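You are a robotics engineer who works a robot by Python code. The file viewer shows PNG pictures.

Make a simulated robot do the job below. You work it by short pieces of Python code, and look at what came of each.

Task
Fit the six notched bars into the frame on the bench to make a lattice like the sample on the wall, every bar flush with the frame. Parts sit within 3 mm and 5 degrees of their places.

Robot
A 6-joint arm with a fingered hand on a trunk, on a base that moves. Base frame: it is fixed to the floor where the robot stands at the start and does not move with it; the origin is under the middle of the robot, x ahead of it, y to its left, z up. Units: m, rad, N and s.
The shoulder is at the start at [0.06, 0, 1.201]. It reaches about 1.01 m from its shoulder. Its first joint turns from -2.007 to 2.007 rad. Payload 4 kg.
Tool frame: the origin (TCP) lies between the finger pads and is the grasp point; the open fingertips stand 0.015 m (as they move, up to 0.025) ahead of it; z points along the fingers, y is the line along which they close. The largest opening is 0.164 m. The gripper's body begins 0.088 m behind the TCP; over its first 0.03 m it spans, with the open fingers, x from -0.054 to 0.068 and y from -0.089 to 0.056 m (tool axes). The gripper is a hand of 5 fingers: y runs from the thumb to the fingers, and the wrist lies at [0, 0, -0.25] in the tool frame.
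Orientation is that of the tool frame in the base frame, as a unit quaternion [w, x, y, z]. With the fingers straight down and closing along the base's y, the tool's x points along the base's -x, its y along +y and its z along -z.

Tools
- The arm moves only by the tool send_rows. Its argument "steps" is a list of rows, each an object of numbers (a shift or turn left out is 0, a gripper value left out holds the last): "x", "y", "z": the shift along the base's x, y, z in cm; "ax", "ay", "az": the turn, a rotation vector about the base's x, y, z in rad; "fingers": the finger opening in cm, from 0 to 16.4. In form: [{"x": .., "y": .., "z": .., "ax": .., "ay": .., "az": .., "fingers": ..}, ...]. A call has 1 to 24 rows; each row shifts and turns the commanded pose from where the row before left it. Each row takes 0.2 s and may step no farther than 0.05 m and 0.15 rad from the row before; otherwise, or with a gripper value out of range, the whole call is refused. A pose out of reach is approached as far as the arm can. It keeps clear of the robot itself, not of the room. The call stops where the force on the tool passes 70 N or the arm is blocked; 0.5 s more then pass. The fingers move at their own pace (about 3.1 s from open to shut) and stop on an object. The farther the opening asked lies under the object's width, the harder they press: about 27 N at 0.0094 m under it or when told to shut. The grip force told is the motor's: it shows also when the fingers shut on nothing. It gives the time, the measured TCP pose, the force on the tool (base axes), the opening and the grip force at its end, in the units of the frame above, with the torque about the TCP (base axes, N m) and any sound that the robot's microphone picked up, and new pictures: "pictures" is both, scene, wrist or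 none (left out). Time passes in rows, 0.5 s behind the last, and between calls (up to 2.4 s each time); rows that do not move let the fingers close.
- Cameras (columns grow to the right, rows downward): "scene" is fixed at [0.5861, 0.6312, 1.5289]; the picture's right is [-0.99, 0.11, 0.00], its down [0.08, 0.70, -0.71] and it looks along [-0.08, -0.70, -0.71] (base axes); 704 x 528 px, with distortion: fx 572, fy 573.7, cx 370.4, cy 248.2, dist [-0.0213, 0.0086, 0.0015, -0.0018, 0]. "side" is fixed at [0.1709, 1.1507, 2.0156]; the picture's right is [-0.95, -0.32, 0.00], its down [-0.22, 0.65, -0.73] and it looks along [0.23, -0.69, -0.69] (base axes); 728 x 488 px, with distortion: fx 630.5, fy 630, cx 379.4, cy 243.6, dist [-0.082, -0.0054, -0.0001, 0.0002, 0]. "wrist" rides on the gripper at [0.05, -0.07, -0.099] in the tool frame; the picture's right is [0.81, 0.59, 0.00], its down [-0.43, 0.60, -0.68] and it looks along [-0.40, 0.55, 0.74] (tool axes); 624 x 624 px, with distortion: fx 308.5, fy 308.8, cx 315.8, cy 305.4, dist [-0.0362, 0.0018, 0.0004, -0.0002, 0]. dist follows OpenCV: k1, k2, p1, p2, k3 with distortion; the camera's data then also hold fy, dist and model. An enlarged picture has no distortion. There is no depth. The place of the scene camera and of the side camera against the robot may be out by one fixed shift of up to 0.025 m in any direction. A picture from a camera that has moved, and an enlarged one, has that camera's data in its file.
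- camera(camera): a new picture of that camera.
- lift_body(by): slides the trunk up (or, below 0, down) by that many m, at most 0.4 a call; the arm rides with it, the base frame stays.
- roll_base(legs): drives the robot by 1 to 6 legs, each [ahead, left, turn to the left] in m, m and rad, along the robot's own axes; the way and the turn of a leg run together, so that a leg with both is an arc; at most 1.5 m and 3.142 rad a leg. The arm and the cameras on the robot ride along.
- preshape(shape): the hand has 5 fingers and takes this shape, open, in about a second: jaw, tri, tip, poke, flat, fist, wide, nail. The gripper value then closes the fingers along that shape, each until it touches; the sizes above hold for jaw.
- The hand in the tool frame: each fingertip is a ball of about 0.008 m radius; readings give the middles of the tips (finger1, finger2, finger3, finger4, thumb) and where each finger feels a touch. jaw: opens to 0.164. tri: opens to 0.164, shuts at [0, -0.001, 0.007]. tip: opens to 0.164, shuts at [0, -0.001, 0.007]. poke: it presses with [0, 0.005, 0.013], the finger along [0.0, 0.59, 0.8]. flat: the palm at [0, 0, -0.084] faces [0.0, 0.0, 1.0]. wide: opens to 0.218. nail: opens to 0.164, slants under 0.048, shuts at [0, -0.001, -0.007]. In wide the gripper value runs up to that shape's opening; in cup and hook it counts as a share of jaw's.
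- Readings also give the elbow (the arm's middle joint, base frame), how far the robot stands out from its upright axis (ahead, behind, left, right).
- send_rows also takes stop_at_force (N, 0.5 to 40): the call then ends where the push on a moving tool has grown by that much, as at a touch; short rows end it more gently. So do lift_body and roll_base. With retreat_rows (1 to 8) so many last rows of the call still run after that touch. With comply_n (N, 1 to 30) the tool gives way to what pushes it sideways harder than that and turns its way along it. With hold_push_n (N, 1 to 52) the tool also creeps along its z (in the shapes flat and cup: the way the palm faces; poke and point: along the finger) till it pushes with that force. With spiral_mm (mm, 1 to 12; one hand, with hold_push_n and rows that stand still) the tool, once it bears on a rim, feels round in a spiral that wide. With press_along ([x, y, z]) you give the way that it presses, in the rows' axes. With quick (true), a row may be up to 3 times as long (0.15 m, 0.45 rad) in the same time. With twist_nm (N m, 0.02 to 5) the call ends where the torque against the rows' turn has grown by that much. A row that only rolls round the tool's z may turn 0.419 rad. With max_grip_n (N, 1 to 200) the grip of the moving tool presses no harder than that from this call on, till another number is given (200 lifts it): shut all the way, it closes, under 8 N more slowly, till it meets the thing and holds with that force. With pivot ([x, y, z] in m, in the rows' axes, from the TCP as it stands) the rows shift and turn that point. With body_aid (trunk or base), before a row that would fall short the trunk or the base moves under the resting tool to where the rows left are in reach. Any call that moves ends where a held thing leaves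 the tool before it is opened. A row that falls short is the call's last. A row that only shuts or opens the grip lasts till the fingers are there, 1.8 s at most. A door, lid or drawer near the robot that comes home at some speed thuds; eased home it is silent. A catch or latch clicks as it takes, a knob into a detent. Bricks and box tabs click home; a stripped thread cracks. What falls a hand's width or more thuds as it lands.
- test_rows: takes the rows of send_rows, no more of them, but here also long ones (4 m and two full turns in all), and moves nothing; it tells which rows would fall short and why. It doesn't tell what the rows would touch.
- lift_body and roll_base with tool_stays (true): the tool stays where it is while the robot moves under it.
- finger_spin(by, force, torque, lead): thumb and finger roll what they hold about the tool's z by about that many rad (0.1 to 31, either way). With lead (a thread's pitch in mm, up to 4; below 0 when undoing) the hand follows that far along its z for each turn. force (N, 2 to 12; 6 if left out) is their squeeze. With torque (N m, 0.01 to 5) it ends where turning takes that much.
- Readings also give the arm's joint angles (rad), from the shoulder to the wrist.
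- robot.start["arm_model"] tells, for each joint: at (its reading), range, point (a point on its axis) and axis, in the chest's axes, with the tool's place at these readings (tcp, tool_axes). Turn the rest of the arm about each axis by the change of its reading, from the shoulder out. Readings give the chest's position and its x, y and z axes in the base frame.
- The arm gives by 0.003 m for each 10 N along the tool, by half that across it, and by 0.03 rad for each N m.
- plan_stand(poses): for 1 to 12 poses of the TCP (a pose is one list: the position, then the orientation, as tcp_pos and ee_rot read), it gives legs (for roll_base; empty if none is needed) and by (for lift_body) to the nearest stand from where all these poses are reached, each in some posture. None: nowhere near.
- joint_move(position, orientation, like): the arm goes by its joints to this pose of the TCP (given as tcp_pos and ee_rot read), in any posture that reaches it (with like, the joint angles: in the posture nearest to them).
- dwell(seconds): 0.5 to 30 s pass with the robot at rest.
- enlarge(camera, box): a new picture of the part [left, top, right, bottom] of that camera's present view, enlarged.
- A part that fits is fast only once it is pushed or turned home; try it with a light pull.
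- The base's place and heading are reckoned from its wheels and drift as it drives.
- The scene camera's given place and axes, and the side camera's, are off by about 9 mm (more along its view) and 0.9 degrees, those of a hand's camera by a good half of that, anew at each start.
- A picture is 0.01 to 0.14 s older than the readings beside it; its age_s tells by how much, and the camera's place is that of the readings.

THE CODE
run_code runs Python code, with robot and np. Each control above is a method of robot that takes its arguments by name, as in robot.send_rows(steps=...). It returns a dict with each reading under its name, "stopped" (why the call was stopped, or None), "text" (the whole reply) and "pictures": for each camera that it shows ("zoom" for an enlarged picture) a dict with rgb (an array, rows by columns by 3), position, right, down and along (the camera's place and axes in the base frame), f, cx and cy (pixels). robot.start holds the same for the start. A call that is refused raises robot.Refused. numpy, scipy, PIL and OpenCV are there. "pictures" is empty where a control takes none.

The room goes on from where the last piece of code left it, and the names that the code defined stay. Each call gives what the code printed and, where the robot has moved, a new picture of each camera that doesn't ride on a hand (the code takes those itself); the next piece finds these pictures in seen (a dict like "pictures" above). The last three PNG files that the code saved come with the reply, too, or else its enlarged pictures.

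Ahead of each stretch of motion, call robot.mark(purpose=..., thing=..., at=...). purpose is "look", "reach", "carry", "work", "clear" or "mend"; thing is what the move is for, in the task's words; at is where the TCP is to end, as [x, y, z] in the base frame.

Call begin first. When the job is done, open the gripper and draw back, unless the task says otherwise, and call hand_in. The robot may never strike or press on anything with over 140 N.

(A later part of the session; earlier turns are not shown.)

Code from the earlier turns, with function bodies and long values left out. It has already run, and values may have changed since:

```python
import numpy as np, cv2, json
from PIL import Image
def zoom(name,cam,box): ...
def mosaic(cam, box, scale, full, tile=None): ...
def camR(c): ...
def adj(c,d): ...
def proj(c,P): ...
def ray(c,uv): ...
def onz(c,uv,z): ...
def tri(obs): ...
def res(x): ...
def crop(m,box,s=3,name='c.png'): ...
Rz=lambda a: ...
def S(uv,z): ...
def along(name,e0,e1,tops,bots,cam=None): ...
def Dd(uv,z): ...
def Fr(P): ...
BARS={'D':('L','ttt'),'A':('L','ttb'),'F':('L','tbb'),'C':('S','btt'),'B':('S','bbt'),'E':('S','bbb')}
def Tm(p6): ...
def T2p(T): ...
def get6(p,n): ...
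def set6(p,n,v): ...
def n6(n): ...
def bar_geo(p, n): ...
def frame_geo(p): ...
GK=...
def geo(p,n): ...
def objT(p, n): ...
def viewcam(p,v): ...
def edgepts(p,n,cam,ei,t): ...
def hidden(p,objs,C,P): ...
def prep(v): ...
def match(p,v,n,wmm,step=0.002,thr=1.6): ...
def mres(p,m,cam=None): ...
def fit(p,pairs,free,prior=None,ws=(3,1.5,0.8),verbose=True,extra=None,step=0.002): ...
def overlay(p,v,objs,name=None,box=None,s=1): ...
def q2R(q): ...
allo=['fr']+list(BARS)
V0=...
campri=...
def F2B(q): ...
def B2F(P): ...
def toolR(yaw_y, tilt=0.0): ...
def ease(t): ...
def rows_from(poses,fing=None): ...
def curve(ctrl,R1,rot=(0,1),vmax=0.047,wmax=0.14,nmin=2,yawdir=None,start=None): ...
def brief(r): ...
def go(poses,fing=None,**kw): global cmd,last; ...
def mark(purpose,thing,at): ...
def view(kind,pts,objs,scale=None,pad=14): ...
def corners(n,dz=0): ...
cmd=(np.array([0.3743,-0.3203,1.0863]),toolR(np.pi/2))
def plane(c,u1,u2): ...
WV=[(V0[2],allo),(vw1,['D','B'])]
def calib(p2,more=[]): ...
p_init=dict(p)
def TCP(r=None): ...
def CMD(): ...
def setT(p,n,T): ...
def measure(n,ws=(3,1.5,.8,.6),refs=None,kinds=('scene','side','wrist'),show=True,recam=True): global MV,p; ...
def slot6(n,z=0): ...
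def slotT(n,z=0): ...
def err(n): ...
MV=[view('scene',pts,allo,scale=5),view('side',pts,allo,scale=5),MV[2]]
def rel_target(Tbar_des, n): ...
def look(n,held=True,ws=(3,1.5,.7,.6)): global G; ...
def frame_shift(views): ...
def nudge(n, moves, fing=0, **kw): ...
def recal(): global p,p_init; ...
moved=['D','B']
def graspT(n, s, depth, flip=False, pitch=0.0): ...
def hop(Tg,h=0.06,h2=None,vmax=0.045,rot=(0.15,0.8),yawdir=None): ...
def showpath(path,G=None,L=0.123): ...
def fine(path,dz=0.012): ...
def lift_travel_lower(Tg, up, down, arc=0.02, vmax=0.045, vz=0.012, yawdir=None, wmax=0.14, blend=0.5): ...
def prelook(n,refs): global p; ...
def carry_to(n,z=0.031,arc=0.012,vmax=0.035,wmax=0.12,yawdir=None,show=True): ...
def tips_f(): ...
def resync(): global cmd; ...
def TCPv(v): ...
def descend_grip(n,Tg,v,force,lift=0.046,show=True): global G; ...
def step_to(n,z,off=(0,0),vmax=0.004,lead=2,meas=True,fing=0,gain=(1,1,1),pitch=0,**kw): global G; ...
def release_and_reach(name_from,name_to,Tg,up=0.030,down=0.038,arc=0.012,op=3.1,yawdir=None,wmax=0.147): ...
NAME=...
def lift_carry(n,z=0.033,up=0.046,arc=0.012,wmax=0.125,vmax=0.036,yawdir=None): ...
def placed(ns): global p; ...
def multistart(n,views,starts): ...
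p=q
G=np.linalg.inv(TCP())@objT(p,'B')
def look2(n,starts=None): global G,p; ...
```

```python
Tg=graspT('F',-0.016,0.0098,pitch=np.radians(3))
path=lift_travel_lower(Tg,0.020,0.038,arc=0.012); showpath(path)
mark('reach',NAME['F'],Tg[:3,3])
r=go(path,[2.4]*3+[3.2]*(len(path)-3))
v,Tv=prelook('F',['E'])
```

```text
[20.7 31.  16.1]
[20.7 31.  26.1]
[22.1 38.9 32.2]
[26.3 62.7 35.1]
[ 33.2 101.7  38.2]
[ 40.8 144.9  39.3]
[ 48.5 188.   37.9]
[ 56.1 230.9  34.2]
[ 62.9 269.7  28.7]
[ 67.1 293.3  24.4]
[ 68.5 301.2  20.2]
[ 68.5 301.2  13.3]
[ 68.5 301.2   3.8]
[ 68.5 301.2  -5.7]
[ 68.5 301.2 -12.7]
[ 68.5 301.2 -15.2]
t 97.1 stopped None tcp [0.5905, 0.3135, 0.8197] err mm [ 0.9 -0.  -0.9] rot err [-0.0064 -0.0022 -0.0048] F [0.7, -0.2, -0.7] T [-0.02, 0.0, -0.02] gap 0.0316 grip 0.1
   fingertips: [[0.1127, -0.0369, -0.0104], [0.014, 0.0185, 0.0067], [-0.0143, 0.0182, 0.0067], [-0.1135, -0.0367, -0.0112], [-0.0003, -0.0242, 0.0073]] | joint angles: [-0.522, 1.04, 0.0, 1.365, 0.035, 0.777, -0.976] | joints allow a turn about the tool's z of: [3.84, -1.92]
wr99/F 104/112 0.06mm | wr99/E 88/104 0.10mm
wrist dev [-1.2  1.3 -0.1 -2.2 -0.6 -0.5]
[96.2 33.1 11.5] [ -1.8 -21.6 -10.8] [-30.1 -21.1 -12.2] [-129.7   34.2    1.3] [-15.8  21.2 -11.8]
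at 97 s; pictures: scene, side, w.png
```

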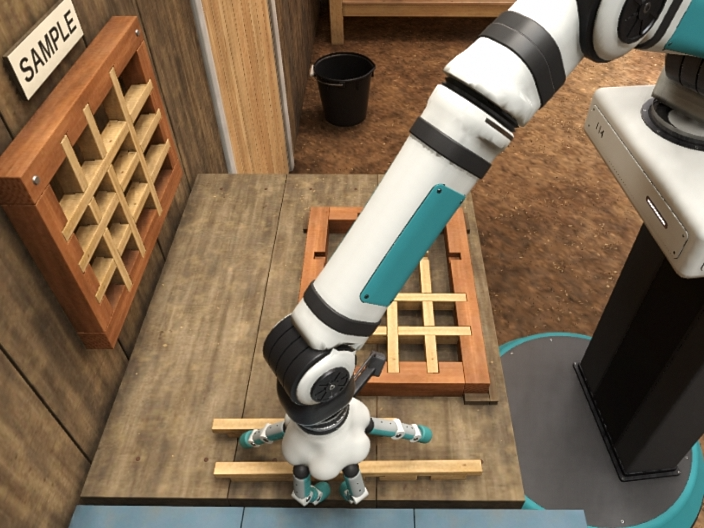

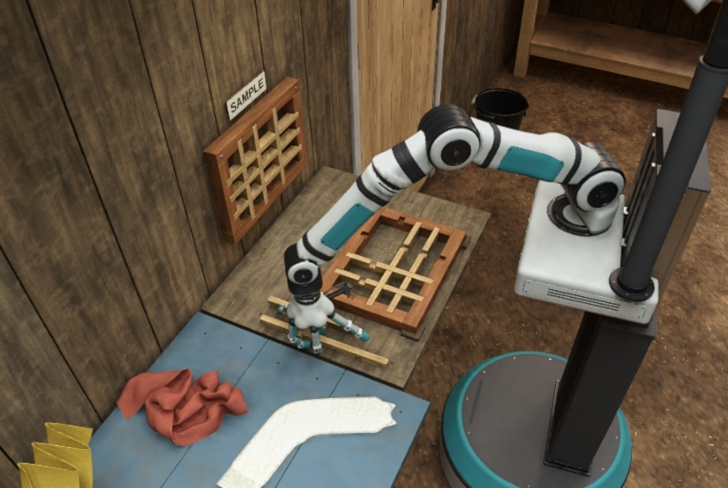

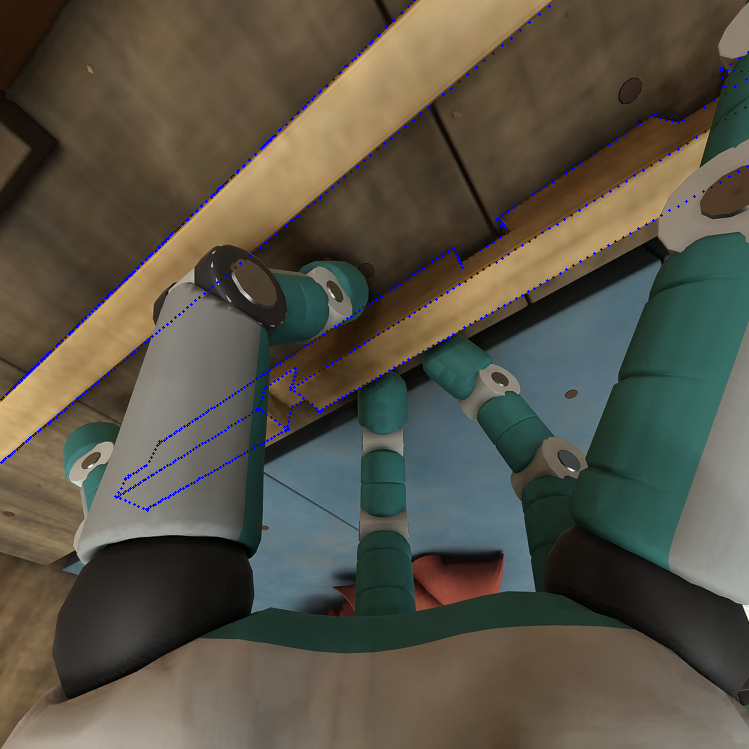

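```python
r=go([cmd],0,max_grip_n=7.5); moved.append('F')
G=np.linalg.inv(TCP())@objT(p,'F'); look('F')
assert r['grasp_force']>5 and abs(G[2,1])<0.08
path=lift_carry('F',z=0.035,up=0.049)
mark('carry',NAME['F'],(slotT('F')@np.linalg.inv(G))[:3,3])
r=go(path,0)
if not r['stopped']: look2('F',[(0,0,0,0,a,b) for a in (0,.02,.04,-.02) for b in (-.01,.01)])
```

```text
t 98.4 stopped None tcp [0.5902, 0.3132, 0.8198] err mm [ 0.6 -0.3 -0.8] rot err [-0.0064 -0.0022 -0.0048] F [-0.7, -0.2, -0.1] T [-0.01, 0.02, -0.01] gap 0.0141 grip 7.3
   mean force: [0.08, -0.05, 0.03] | fingertips: [[0.1101, -0.0362, -0.0082], [0.0085, 0.0119, 0.0068], [-0.0082, 0.0121, 0.0055], [-0.1111, -0.0359, -0.0095], [0.0001, -0.0158, 0.0075]] | touch: [-, [0.0076, 0.006, 0.0072], [-0.0079, 0.0062, 0.0061], -, [-0.0002, -0.011, 0.0069]] | joint angles: [-0.522, 1.04, 0.0, 1.367, 0.035, 0.775, -0.976] | joints allow a turn about the tool's z of: [3.84, -1.92]
sc100/F 189/210 0.08mm | si101/F 207/228 0.06mm | wr102/F 84/94 0.08mm | wr102/E 87/114 0.28mm
F pose mm/mrad [   52.01   299.4    -11.1      7.54     2.08 -3119.64] sd [0.12 0.13 0.26 8.51 2.11 1.06]
wrist dev [-0.8  1.2  0.4  0.3  0.6  1.8]
F ends (along,across,height) mm [ 471.26 -176.25  -10.75] [127.36 160.19 -11.45] roll 0.008
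G [ 0.0173 -0.0013 -0.0041] [-0.0084  0.0517 -0.0018]
21
[219.6 304.  -31.1] [-116.8  295.   -30.9]
[219.6 304.  -22.1] [-116.8  295.   -21.9]
[219.6 304.   -9.9] [-116.8  295.    -9.7]
[219.6 304.    2.4] [-116.8  295.     2.6]
[219.4 298.6  12.1] [-117.1  296.    12.3]
[218.6 282.2  17.1] [-117.5  298.9   17.3]
[216.1 254.7  19.2] [-116.8  303.5   19.4]
[210.8 218.3  21.2] [-113.6  307.5   21.4]
[202.9 177.   23. ] [-108.1  305.5   23.1]
[192.6 133.4  24.3] [-100.1  299.3   24.4]
[180.4  90.9  25.1] [-89.7 291.7  25.1]
[166.2  49.9  25.4] [-77.  282.4  25.4]
[150.4  10.4  25.3] [-62.3 271.1  25.3]
[133.2 -27.3  24.8] [-45.7 257.7  24.8]
[114.8 -63.   23.8] [-27.7 241.9  23.7]
[ 95.4 -96.5  22.1] [ -8.4 223.6  22.1]
[  75.6 -124.7   19.9] [ 12.  205.8  19.9]
[  59.  -145.    17.4] [ 29.3 190.2  17.4]
[  48.6 -158.4   14.7] [ 40.  178.   14.7]
[  44.2 -165.9   12.2] [ 44.1 170.6  12.2]
[  44.  -168.3   11. ] [ 44.  168.3  11. ]
t 102.9 stopped None tcp [0.5314, 0.0006, 0.8647] err mm [ 1.   0.7 -1.3] rot err [-0.0055  0.0074  0.0017] F [-0.4, -0.6, -1.0] T [-0.02, 0.02, 0.01] gap 0.0124 grip 8.0
   fingertips: [[0.0896, -0.0293, 0.0055], [0.008, 0.0113, 0.0074], [-0.0084, 0.0114, 0.0075], [-0.0961, -0.0307, 0.0023], [0.0001, -0.0158, 0.0075]] | touch: [-, [0.0082, 0.0049, 0.0063], [-0.009, 0.0044, 0.0076], -, [0.0006, -0.011, 0.0071]] | joint angles: [0.024, 0.661, 0.0, 1.997, 0.096, 0.489, 0.012] | joints allow a turn about the tool's z of: [2.967, -2.967]
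sc103/F 98/158 0.23mm | si104/F 191/213 0.12mm | wr105/F 70/105 0.23mm | wr105/fr 83/97 0.08mm | wr105/D 103/117 0.03mm | wr105/A 66/97 0.18mm | wr105/C 6/14 0.05mm | wr105/B 59/81 0.13mm
F ends (along,across,height) mm [ 1.15  0.25 41.54] [ 0.59  2.82 22.34] roll -0.02
G [ 0.018  -0.004  -0.0023] [-0.0167  0.1023  0.0245]
[17.4 73.6 27.5] [57.4 -8.1 21.7] [ 57.4 -24.5  20.8] [  14.7 -112.    22.3] [ 30.2 -15.8  21.4]
at 103 s; pictures: scene, side, o1.png
```

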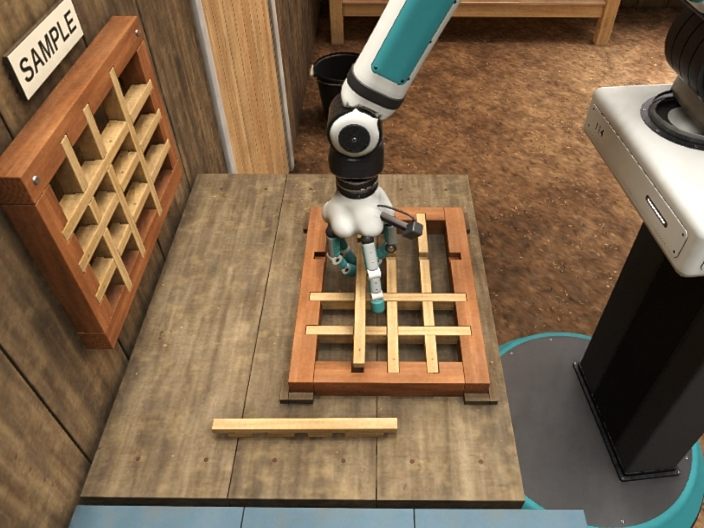

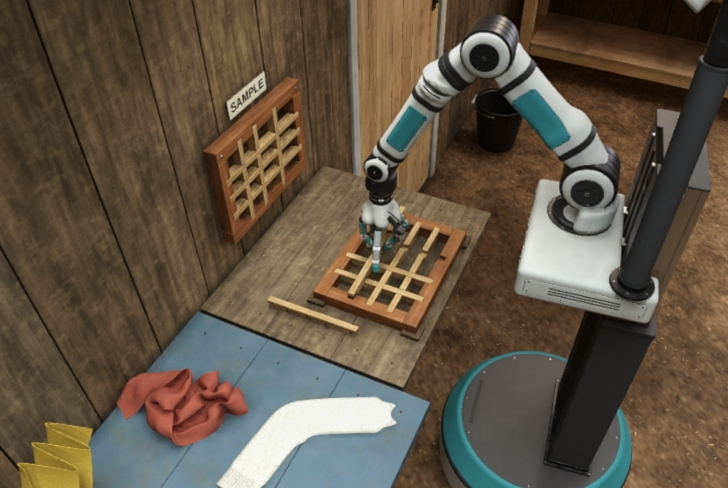

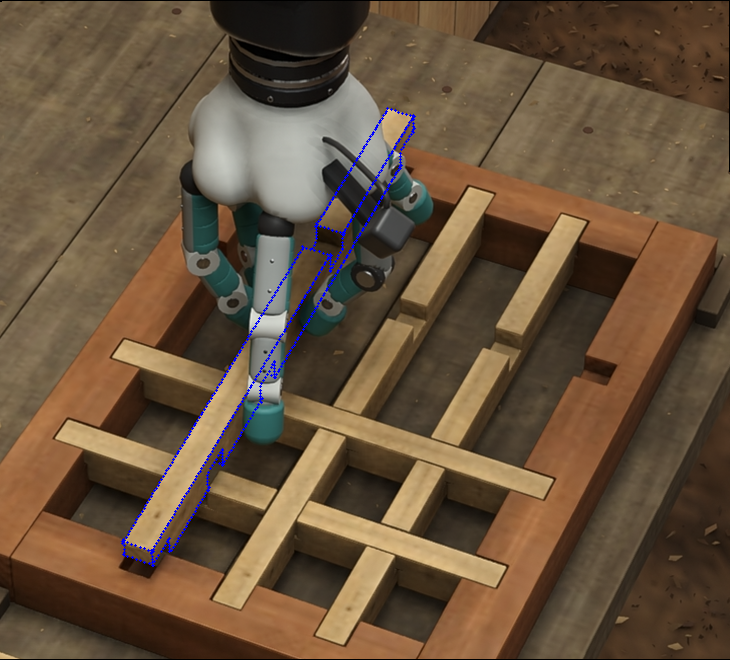

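```python
q=multistart('F',MV,[(du,dv,dz,0,a,0) for du in (0,) for dv,dz in ((0,0),(.002,.002),(-.002,-.002),(.003,.003),(.001,.002),(-.002,0),(.002,0)) for a in (0,-.012,.012)])
overlay(q,MV[0],['F'],'o2.png',box=(150,450,560,1000),s=2); overlay(q,MV[1],['F'],'o1.png',box=(80,330,380,620),s=3); overlay(q,MV[2],['F'],'w.png',s=0.7);
```

```text
241 [  42.1    2.    32.3  -15.7   57.4 1578.8]
239 [  42.1    2.2   32.4  -14.8   57.1 1578.7]
239 [  42.     2.2   32.6  -16.2   57.2 1578.6]
238 [  42.1    2.1   32.4  -14.    57.3 1578.9]
at 103 s; pictures: o2.png, o1.png, w.png
```

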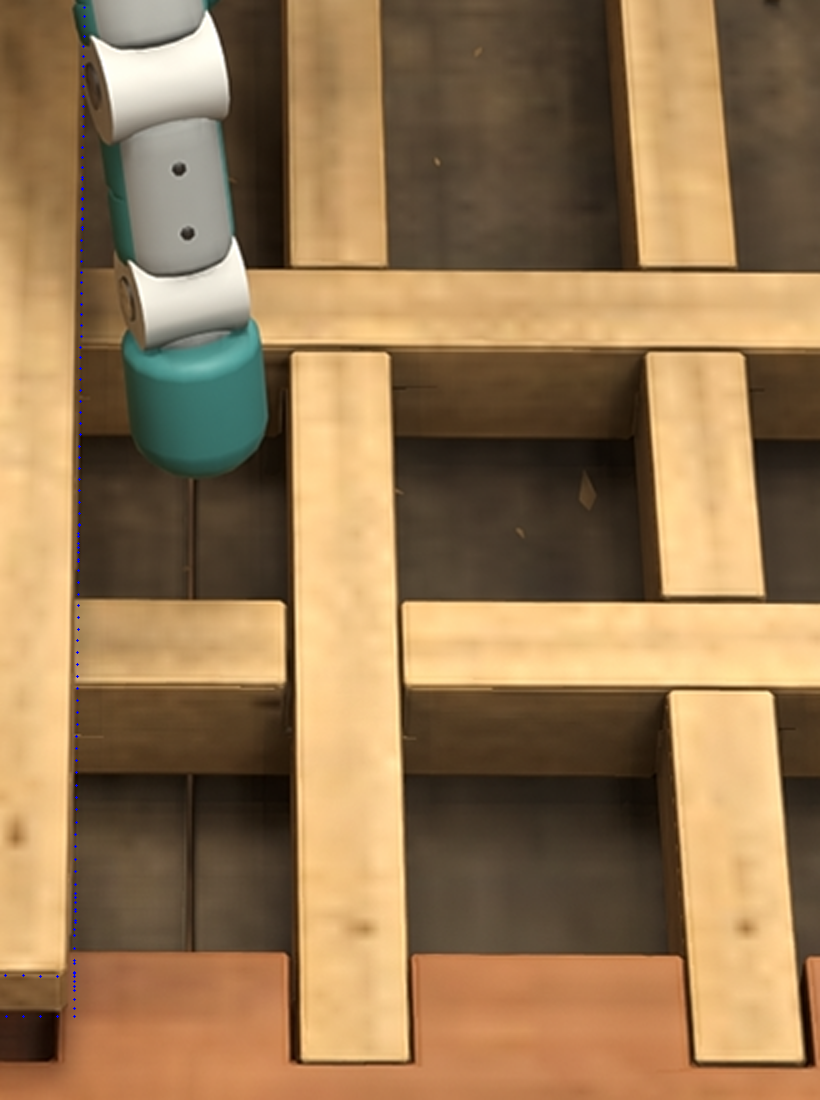

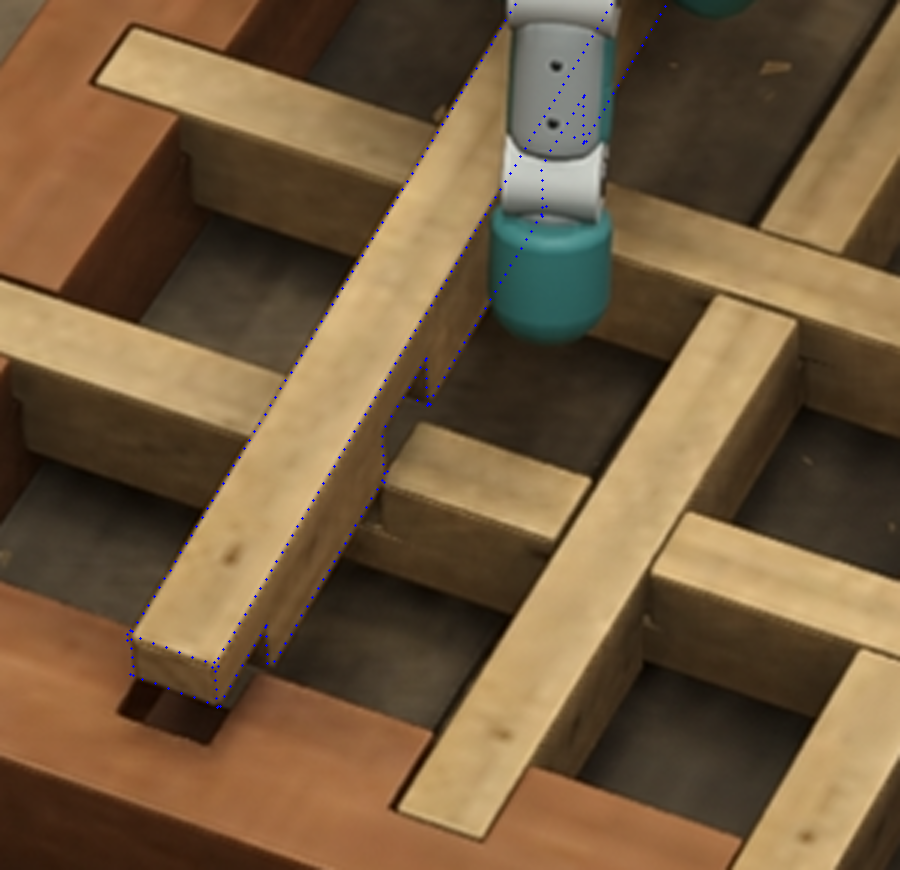

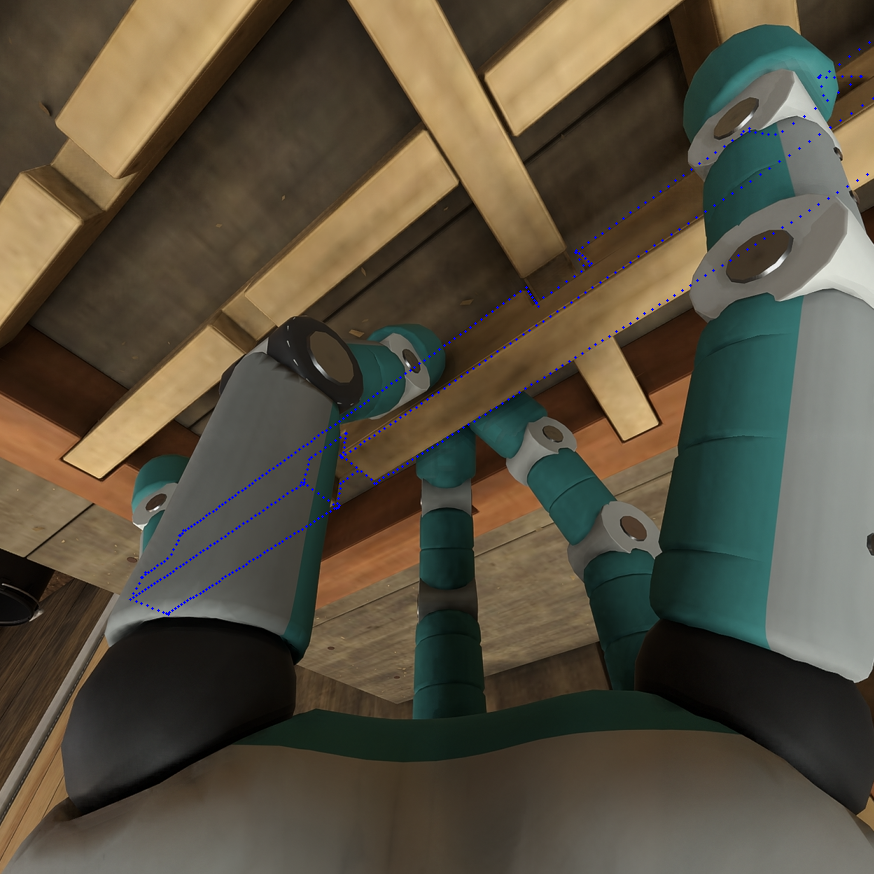

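```python
p=q
for v in MV:
    pri={a:(p[a],0.0008 if i<3 else .01) for i,a in enumerate(n6('F'))}
    q2,sd=fit(p,[(v,'F')],n6('F'),pri,ws=(3,2,1,.6)); print(v['id'],np.round(get6(q2,'F')*1000,1))
for kd in ('scene','side','wrist'): print(kd,robot.camera(camera=kd)['pictures'][kd]['age_s'])
frame_shift(MV[:1]);frame_shift(MV[1:2])
q2,sd=fit(p,[(v,'F') for v in MV[:2]],n6('F'),ws=(3,2,1,.6)); print(np.round(get6(q2,'F')*1000,1))
overlay(q2,MV[0],['F'],'o2.png',box=(40,300,300,1000),s=2);
```

```text
sc103/F 104/141 0.19mm
sc103 [  42.3    1.8   32.4  -16.4   49.9 1570.6]
si104/F 191/211 0.09mm
si104 [  42.2    2.    32.4  -14.4   58.1 1579.7]
wr105/F 93/106 0.05mm
wr105 [  42.     2.2   32.6  -11.4   50.5 1566.6]
scene 0.067
side 0.118
wrist 0.015
sc103/fr 266/299 0.04mm
frame shift mm/mrad [-0.02 -0.04  0.    0.    0.    0.1 ]
si104/fr 499/586 0.09mm
frame shift mm/mrad [-0.02 -0.15  0.    0.    0.   -0.36]
sc103/F 90/154 0.24mm | si104/F 187/212 0.11mm
[  43.1   -0.3   30.   -13.6   59.  1578.9]
at 103 s; pictures: o2.png
```

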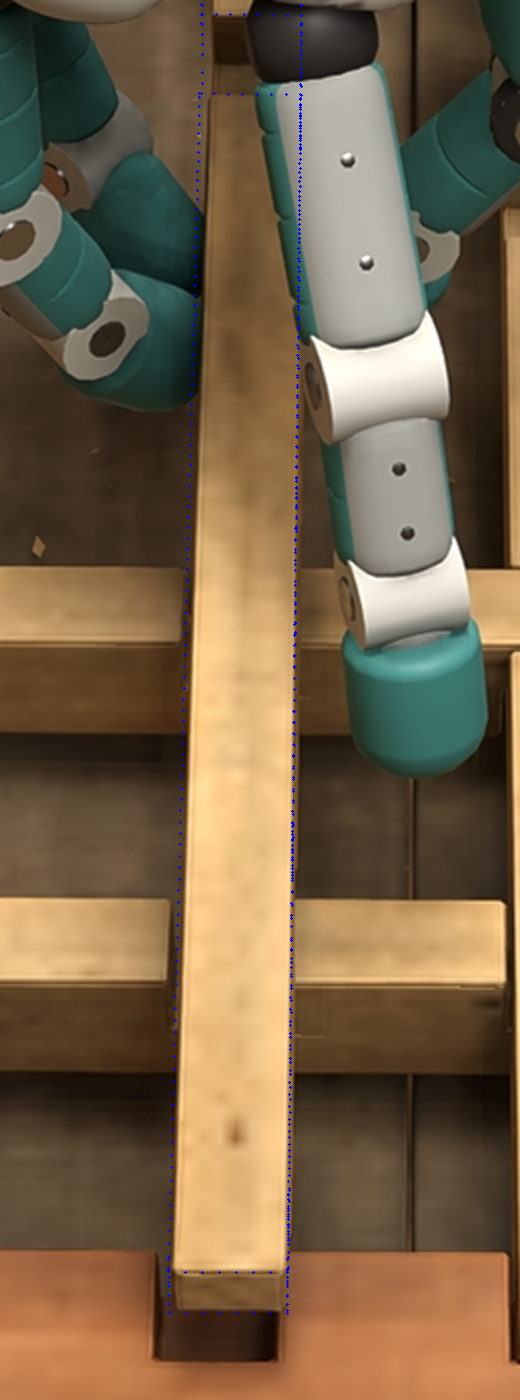

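```python
set6(p,'F',np.array([42.2,2.0,32.4,-14,53,1572])/1000)
r=step_to('F',0.0175,gain=(0.5,1,1),vmax=0.004,lead=3,meas=False)
look2('F')
```

```text
step mm [  1.54  -1.98 -15.89] rot [ 0.0535  0.001  -0.001 ]
t 104.8 stopped None tcp [0.5321, -0.0011, 0.8502] err mm [0.1 1.  0.1] rot err [-0.0111  0.0007  0.0013] F [1.1, -0.3, -0.6] T [-0.03, 0.0, 0.0] gap 0.0123 grip 7.7
   fingertips: [[0.0896, -0.0293, 0.0055], [0.008, 0.0113, 0.0074], [-0.0084, 0.0114, 0.0075], [-0.0961, -0.0307, 0.0023], [0.0001, -0.0158, 0.0075]] | touch: [-, [0.0082, 0.0043, 0.0065], [-0.0083, 0.0049, 0.0077], -, [0.0004, -0.011, 0.0063]] | joint angles: [0.056, 0.698, 0.0, 1.984, 0.215, 0.466, -0.127] | joints allow a turn about the tool's z of: [3.142, -2.793]
sc106/F 97/139 0.15mm | si107/F 173/199 0.11mm | wr108/F 88/98 0.06mm | wr108/fr 89/103 0.07mm | wr108/D 74/81 0.02mm | wr108/A 53/86 0.21mm | wr108/C 6/7 0.08mm | wr108/B 56/78 0.07mm
F ends (along,across,height) mm [-0.06 -0.04 16.14] [-0.13  0.71 22.73] roll -0.006
G [ 0.018  -0.0035 -0.0035] [-0.0113  0.0739  0.0105]
[18.4 72.  17.3] [58.3 -9.4  7.6] [ 58.3 -25.7   6. ] [  15.4 -113.2    3.2] [ 31.1 -17.    6.9]
at 105 s; pictures: scene, side, o1.png
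```

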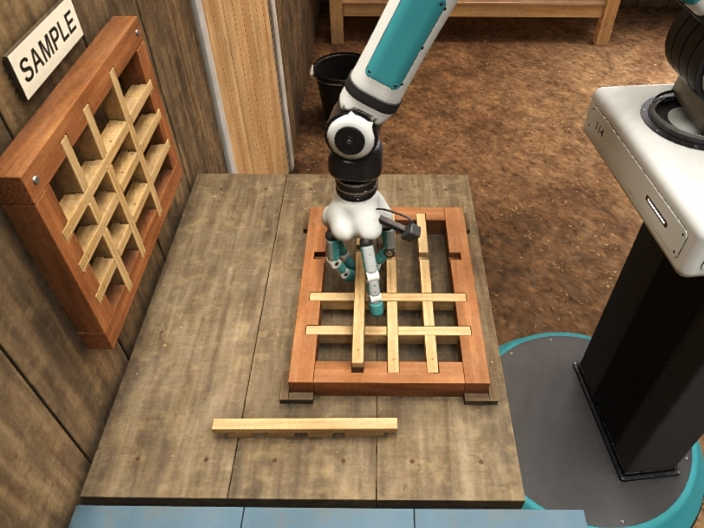

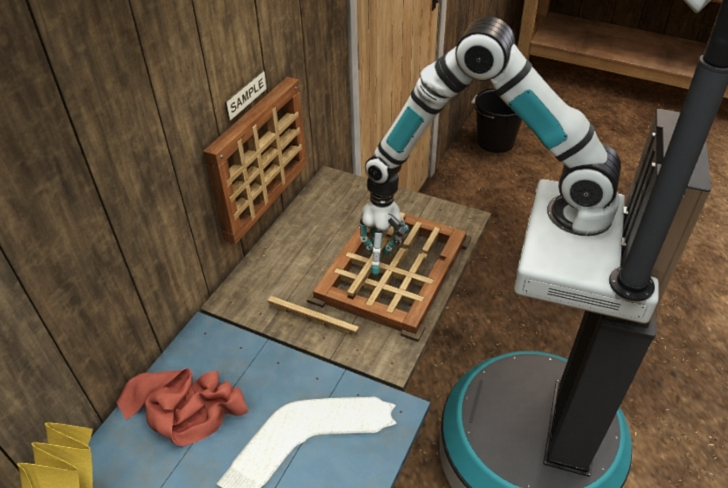

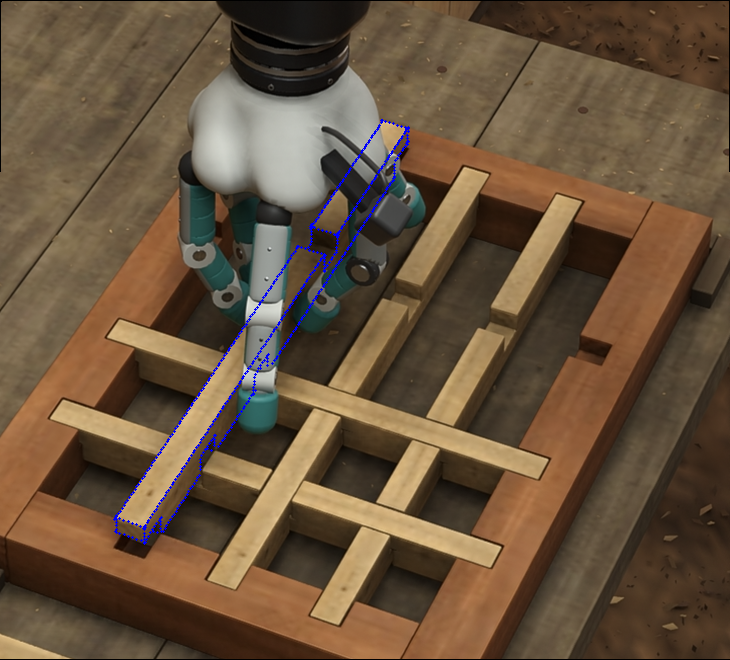

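```python
mark('work',NAME['F'],(slotT('F')@np.linalg.inv(G))[:3,3])
r=nudge('F',[(0,-0.1,-1.5,-.001),(0,-0.25,-4,-.002),(0,-0.3,-7,-.002),(0,-0.3,-10,-.002),(0,-0.3,-13,-.002),(0,-0.3,-16,-.002),(0,-0.3,-19,-.002)],stop_at_force=4)
look2('F',[(0,0,0,0,a,0) for a in (0,.02,.04,-.02,-.04)])
```

```text
t 106.6 stopped stopped in row 6: the force on the tool changed by as much as was asked; the commanded pose now lies on the row's line, as far along as the tool got tcp [0.5332, -0.0008, 0.8381] err mm [0. 0. 0.] rot err [0. 0. 0.] F [0.8, 1.2, 1.2] T [0.0, 0.02, -0.03] gap 0.0123 grip 7.0
   fingertips: [[0.0896, -0.0293, 0.0055], [0.0081, 0.0105, 0.0066], [-0.0084, 0.0114, 0.0075], [-0.0961, -0.0307, 0.0023], [0.0001, -0.0158, 0.0075]] | touch: [-, [0.0094, 0.0044, 0.0067], [-0.0091, 0.0047, 0.0063], -, [-0.0004, -0.0116, 0.0067]] | joint angles: [0.056, 0.728, 0.0, 1.974, 0.223, 0.449, -0.136] | joints allow a turn about the tool's z of: [3.142, -2.793] | stopped in row 6: the force on the tool changed by as much as was asked; the commanded pose now lies on the row's line, as far along as the tool got
sc109/F 80/107 0.08mm | si110/F 142/152 0.09mm | wr111/F 70/79 0.05mm | wr111/fr 82/107 0.10mm | wr111/D 49/57 0.02mm | wr111/A 77/91 0.09mm | wr111/C 1/6 0.31mm | wr111/B 46/66 0.19mm
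F ends (along,across,height) mm [ 0.81  0.71 13.47] [0.61 0.42 1.96] roll -0.001
G [ 0.019  -0.0048 -0.0037] [-0.0078  0.1274  0.0059]
[19.5 72.4  5.2] [58.6 -8.9 -3.7] [ 59.3 -25.3  -6.1] [  16.5 -112.7   -8.9] [ 32.2 -16.6  -5.2]
at 107 s; pictures: scene, side, o1.png
```

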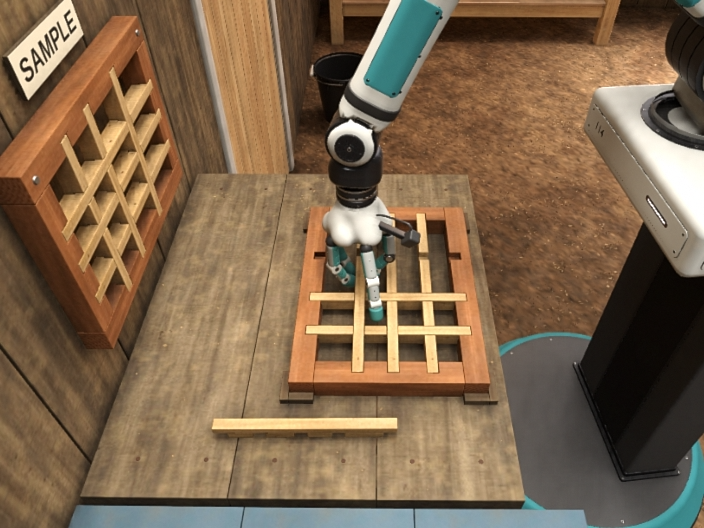

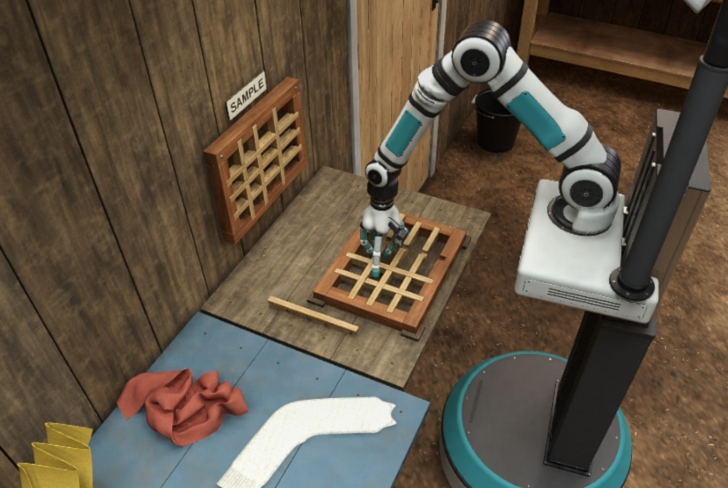

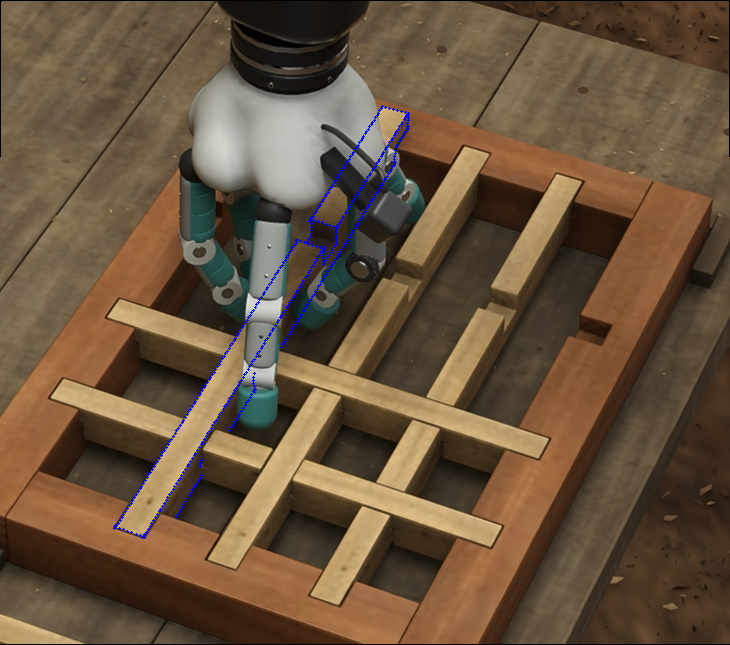

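```python
r=nudge('F',[(-0.2,-0.4,0),(-0.4,-0.8,0),(-0.5,-1.1,0),(-0.5,-1.1,0),(-0.5,-0.9,0),(-0.5,-0.7,0),(-0.5,-0.7,0)],hold_push_n=3); resync()
look2('F',[(0,0,0,0,a,0) for a in (0,.02,-.02,-.04)])
```

```text
t 108.1 stopped None tcp [0.5334, -0.001, 0.8377] err mm [-0.4  0.4 -0.4] rot err [0.0015 0.0013 0.0001] F [-1.2, 2.2, 3.0] T [0.01, 0.05, -0.01] gap 0.0131 grip 8.0
   fingertips: [[0.0896, -0.0293, 0.0055], [0.0081, 0.0105, 0.0066], [-0.0091, 0.0108, 0.0058], [-0.0961, -0.0307, 0.0023], [0.0001, -0.0158, 0.0075]] | touch: [-, [0.0086, 0.0052, 0.0069], [-0.009, 0.005, 0.0059], -, [0.0002, -0.0105, 0.0066]] | joint angles: [0.056, 0.731, 0.0, 1.972, 0.225, 0.45, -0.138] | joints allow a turn about the tool's z of: [3.142, -2.793]
sc112/F 71/87 0.08mm | si113/F 139/153 0.10mm | wr114/F 73/80 0.06mm | wr114/fr 75/106 0.11mm | wr114/D 51/56 0.03mm | wr114/A 75/87 0.08mm | wr114/C 1/6 0.29mm | wr114/B 44/66 0.15mm
F ends (along,across,height) mm [ 0.81  0.43 13.36] [0.61 0.24 1.97] roll 0.001
G [ 0.0192 -0.0048 -0.004 ] [-0.008   0.1284  0.0056]
[19.7 72.3  5. ] [58.8 -9.1 -4.1] [ 58.9 -26.3  -4.9] [  16.7 -112.9   -9.4] [ 32.4 -16.8  -5.6]
at 108 s; pictures: scene, side, o1.png
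```

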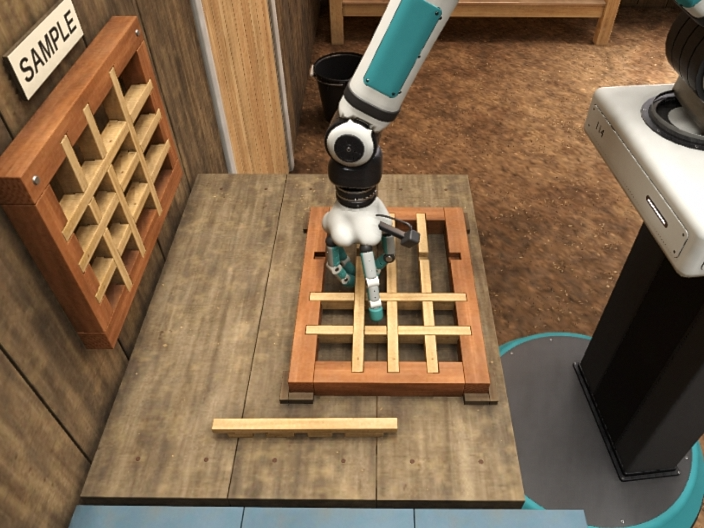

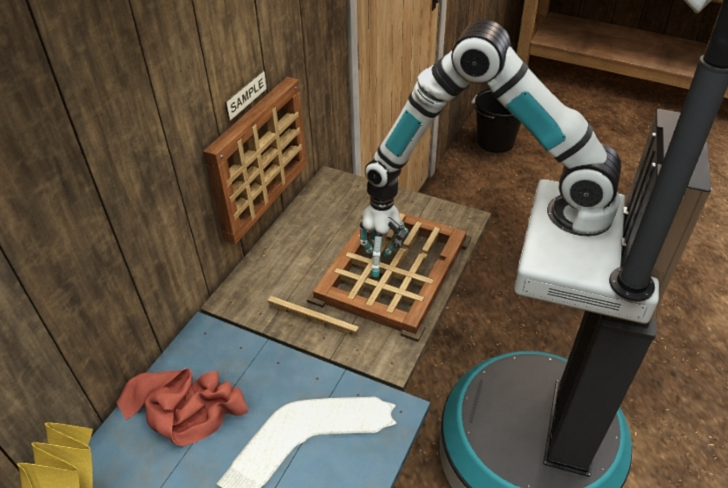

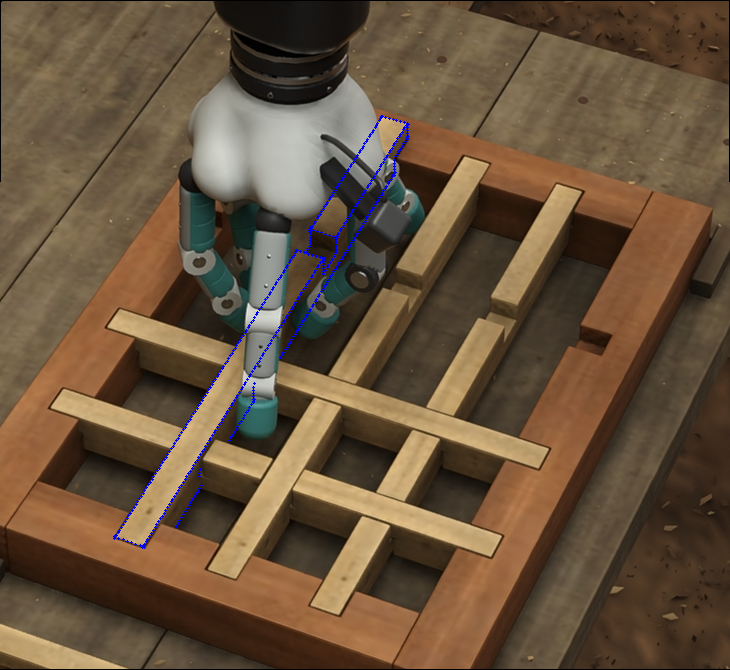

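```python
placed(['B','C'])
for dv in (0,-.001,-.002):
    q=dict(p); q['F.y']+=dv; q['F.z']+=dv; q['F.x']-=0.2*dv
    ids=n6(MV[2]['id'])
    q,sd=fit(q,[(v,'F') for v in MV]+[(MV[2],o) for o in ('fr','B','A','D')],n6('F')+ids,{a:(0,0.001 if i<3 else .005) for i,a in enumerate(ids)},ws=(.7,.5))
    print(np.round(get6(q,'F')*1000,2),np.round([sd[a]*1000 for a in n6('F')],2),np.round(get6(q,ids[0][:-2])*1000,1))
overlay(p,MV[2],['F','B'],'w.png',box=(420,250,1100,760),s=1.5)
pz=robot.enlarge(camera='side',box=[385,200,425,230])['pictures']['zoom']; vz=dict(id='sz',kind='side',cam=pz,objs=allo); Image.fromarray(pz['rgb']).save('o1.png')
pz=robot.enlarge(camera='scene',box=[330,345,400,390])['pictures']['zoom']; vz=dict(id='sz',kind='scene',cam=pz,objs=allo); overlay(p,vz,['F'],'o2.png')
```

```text
sc112/B 116/123 0.04mm | sc112/C 118/128 0.05mm | si113/B 143/150 0.10mm | si113/C 156/163 0.13mm
B ends (along,across,height) mm [ 0.12 -0.56  0.36] [ 0.12 -0.64  0.3 ] roll -0.007
C ends (along,across,height) mm [ 0.3  -0.65  0.28] [ 0.3  -0.55  0.37] roll -0.006
sc112/F 73/99 0.08mm | si113/F 142/156 0.10mm | wr114/F 74/81 0.05mm | wr114/fr 82/108 0.09mm | wr114/B 32/66 0.11mm | wr114/A 56/87 0.10mm | wr114/D 46/56 0.04mm
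[  43.7     0.98    7.53   -0.39   34.05 1570.11] [0.14 0.29 0.32 8.57 1.82 1.06] [-0.5  0.2  0.7  1.2  2.6 -0.3]
sc112/F 75/107 0.09mm | si113/F 141/156 0.11mm | wr114/F 75/81 0.05mm | wr114/fr 86/108 0.09mm | wr114/B 37/66 0.10mm | wr114/A 58/87 0.10mm | wr114/D 46/56 0.04mm
[  43.69    1.      7.53   -0.59   34.05 1570.19] [0.14 0.29 0.32 8.59 1.85 1.06] [-0.5  0.2  0.7  1.1  2.6 -0.4]
sc112/F 76/107 0.07mm | si113/F 139/156 0.11mm | wr114/F 72/81 0.05mm | wr114/fr 81/108 0.10mm | wr114/B 32/66 0.10mm | wr114/A 64/87 0.11mm | wr114/D 48/56 0.04mm
[  43.68    1.03    7.58   -2.22   33.92 1570.33] [0.14 0.29 0.32 8.6  1.88 1.05] [-0.5  0.2  0.7  1.4  2.9 -0.5]
at 108 s; pictures: w.png, o1.png, o2.png
```

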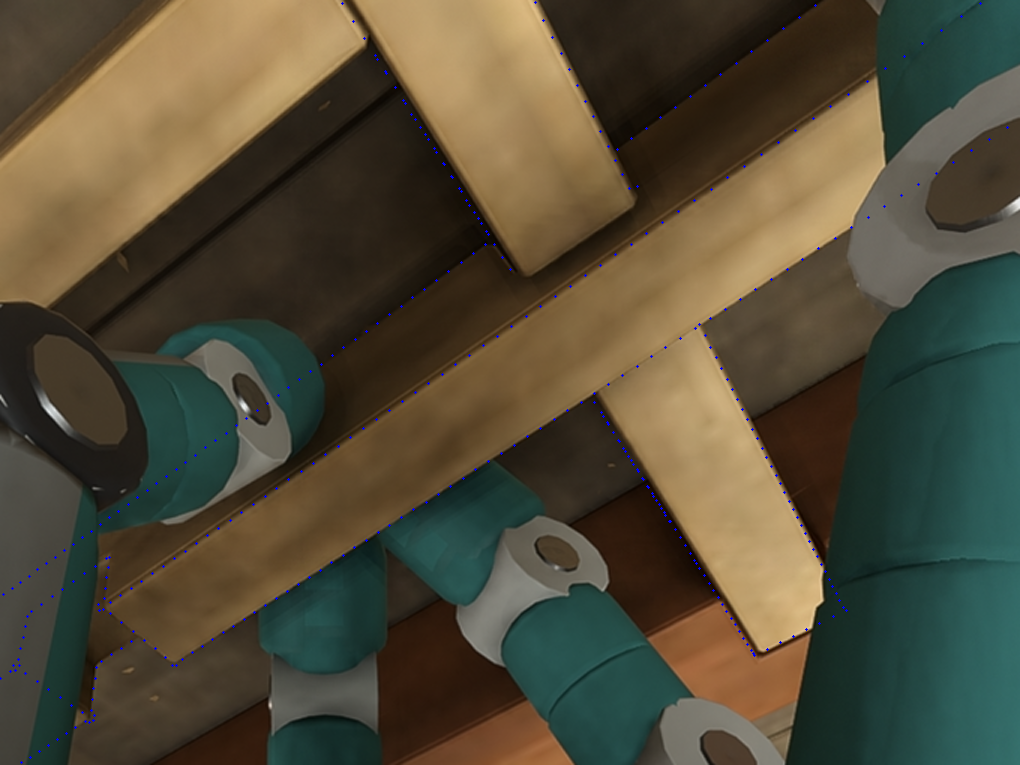

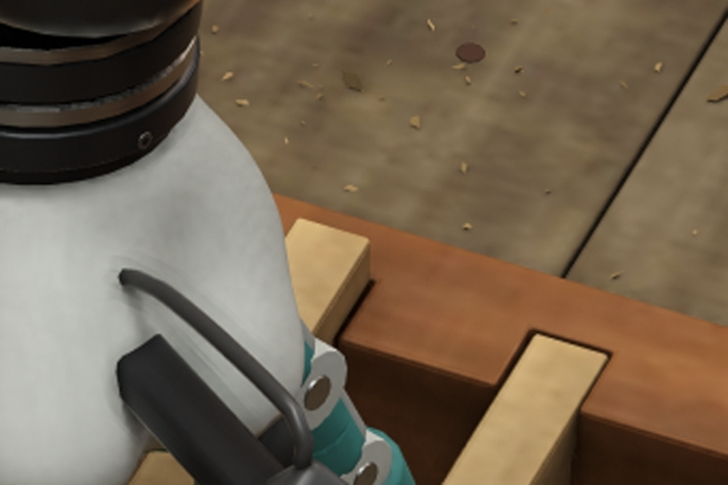

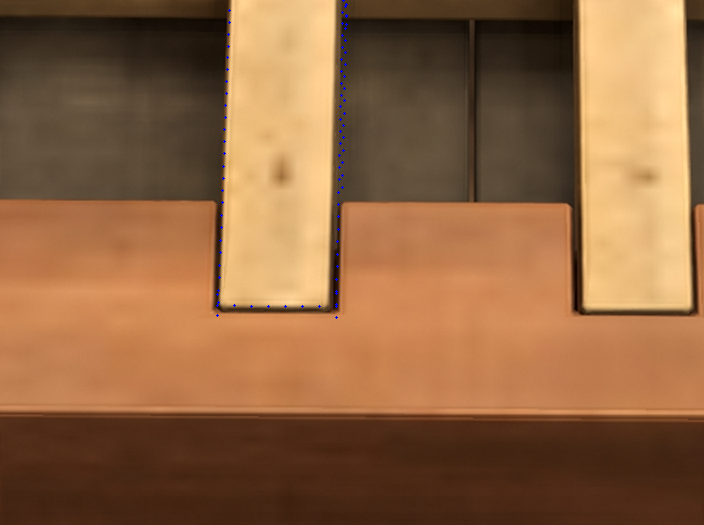

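```python
src=open('lib.py').read().replace("Q=P-r*nn+r*np.where(both[:,None],nn/np.sqrt(2),m)","rc=p['rf'] if n=='fr' else p['rc'];Q=np.where(both[:,None],P-rc*nn*(1-1/np.sqrt(2)),P-r*nn+r*m)")
open('lib.py','w').write(src); exec(src)
p['rc']=p['rb']; q=dict(p); q['rb']=0.001; q['bw']=0.016; q['nw']=0.017; q['Ll']-=0.0003; q['Ls']-=0.0003
for n in BARS: set6(q,n,get6(p_init,n))
# earlier views, with the bars where they then lay
vv=[(v,n) for v in V0[:2] for n in allo]+[(v,n) for v,o in WV for n in o]
pri=dict(campri)
for v,_ in WV: pri.update({a:(0,0.0006 if i<3 else .002) for i,a in enumerate(n6(v['id']))})
pri.update({'fr.rx':(0,.0005),'fr.ry':(0,.0005),'fr.z':(0.836,0.0003)})
free=GK+['rb','rc','rf']+[n+'.'+a for n in BARS for a in ('x','y','z','rz')]+n6('cscene')+n6('cside')+n6('cw')+n6('fr')+[a for v,_ in WV for a in n6(v['id'])]
q,sd=fit(q,vv,free,pri,ws=(1,0.8,0.6,0.6))
print({a:round(float(q[a])*1000,2) for a in GK+['rb','rc','rf']}); print([round(q[n+'.z']*1000,2) for n in BARS])
q_new=q
```

```text
s0/fr 878/939 0.05mm | s0/D 291/319 0.06mm | s0/A 238/263 0.09mm | s0/F 251/277 0.07mm | s0/C 210/237 0.13mm | s0/B 222/239 0.11mm | s0/E 190/211 0.06mm | d0/fr 889/978 0.07mm | d0/D 293/317 0.07mm | d0/A 265/306 0.11mm | d0/F 257/287 0.07mm | d0/C 224/254 0.08mm | d0/B 218/239 0.07mm | d0/E 202/227 0.07mm | w0/fr 871/948 0.06mm | w0/D 285/307 0.08mm | w0/A 260/294 0.03mm | w0/F 131/140 0.07mm | w0/C 237/257 0.06mm | w0/B 148/152 0.05mm | w0/E 155/173 0.15mm | wr1/D 141/165 0.04mm | wr1/B 99/107 0.07mm | wr3/D 115/143 0.06mm | wr3/B 45/47 0.12mm | wr32/fr 288/338 0.07mm | wr32/C 73/105 0.11mm | wr33/fr 50/56 0.11mm | wr33/C 120/150 0.05mm | wr61/fr 115/147 0.12mm | wr61/A 108/147 0.04mm | wr60/fr 108/122 0.04mm | wr60/E 128/149 0.13mm | wr60/F 48/51 0.06mm
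{'Uo': 139.64, 'Vo': 184.73, 'Ui': 105.32, 'Vi': 150.3, 'pl': 18.39, 'pw': 17.41, 'pd': 12.05, 'Ll': 168.16, 'Ls': 123.2, 'sh': 18.36, 'bw': 16.37, 'bh': 24.05, 'nw': 16.44, 'u0': -62.0, 'u1': -6.01, 'u2': 43.99, 'v0': -60.03, 'v1': 30.0, 'v2': 95.01, 'rb': 2.1, 'rc': 2.03, 'rf': 0.15}
[np.float64(-11.65), np.float64(-11.47), np.float64(-11.6), np.float64(-11.53), np.float64(-11.61), np.float64(-11.48)]
at 108 s; pictures: none, as the robot has not moved
```

```python
new=dict(q_new)
for n in moved: set6(new,n,get6(p,n))
p_init=q_new; p=new
r=nudge('F',[(0.5,0.1,0),(1.0,0.2,0),(1.5,0.2,0),(1.9,0.2,0),(2.2,0.2,0),(2.2,0.2,0),(2.0,0.2,0),(1.8,0.2,0)],hold_push_n=2.5); resync()
look2('F',[(0,0,0,0,a,0) for a in (0,.02,-.02,-.034)])
```

```text
t 110.1 stopped None tcp [0.5339, 0.0, 0.8357] err mm [ 0.5 -0.8 -2. ] rot err [-0.0015 -0.0013 -0.0001] F [-2.0, -0.4, -0.8] T [0.03, -0.02, -0.02] gap 0.0138 grip 7.3
   fingertips: [[0.0896, -0.0293, 0.0055], [0.0081, 0.0105, 0.0066], [-0.0091, 0.0108, 0.0058], [-0.0961, -0.0307, 0.0023], [0.0001, -0.0158, 0.0075]] | touch: [-, [0.0092, 0.0046, 0.0071], [-0.0083, 0.0053, 0.0057], -, [0.0002, -0.0116, 0.0071]] | joint angles: [0.054, 0.737, 0.0, 1.97, 0.225, 0.443, -0.136] | joints allow a turn about the tool's z of: [3.142, -2.793]
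sc115/F 82/112 0.08mm | si116/F 120/143 0.12mm | wr117/F 73/78 0.04mm | wr117/fr 78/108 0.06mm | wr117/D 45/50 0.06mm | wr117/A 66/87 0.16mm | wr117/C 3/5 0.31mm | wr117/B 37/64 0.10mm
F ends (along,across,height) mm [0.91 0.1  8.93] [0.83 0.03 1.83] roll -0.03
G [ 0.0182 -0.0052 -0.0039] [-0.0118  0.1144  0.0343]
[20.1 73.2  2.8] [59.1 -8.1 -6.1] [ 59.3 -25.3  -6.9] [  17.1 -111.9  -11.3] [ 32.8 -15.8  -7.6]
at 110 s; pictures: scene, side, o1.png
```

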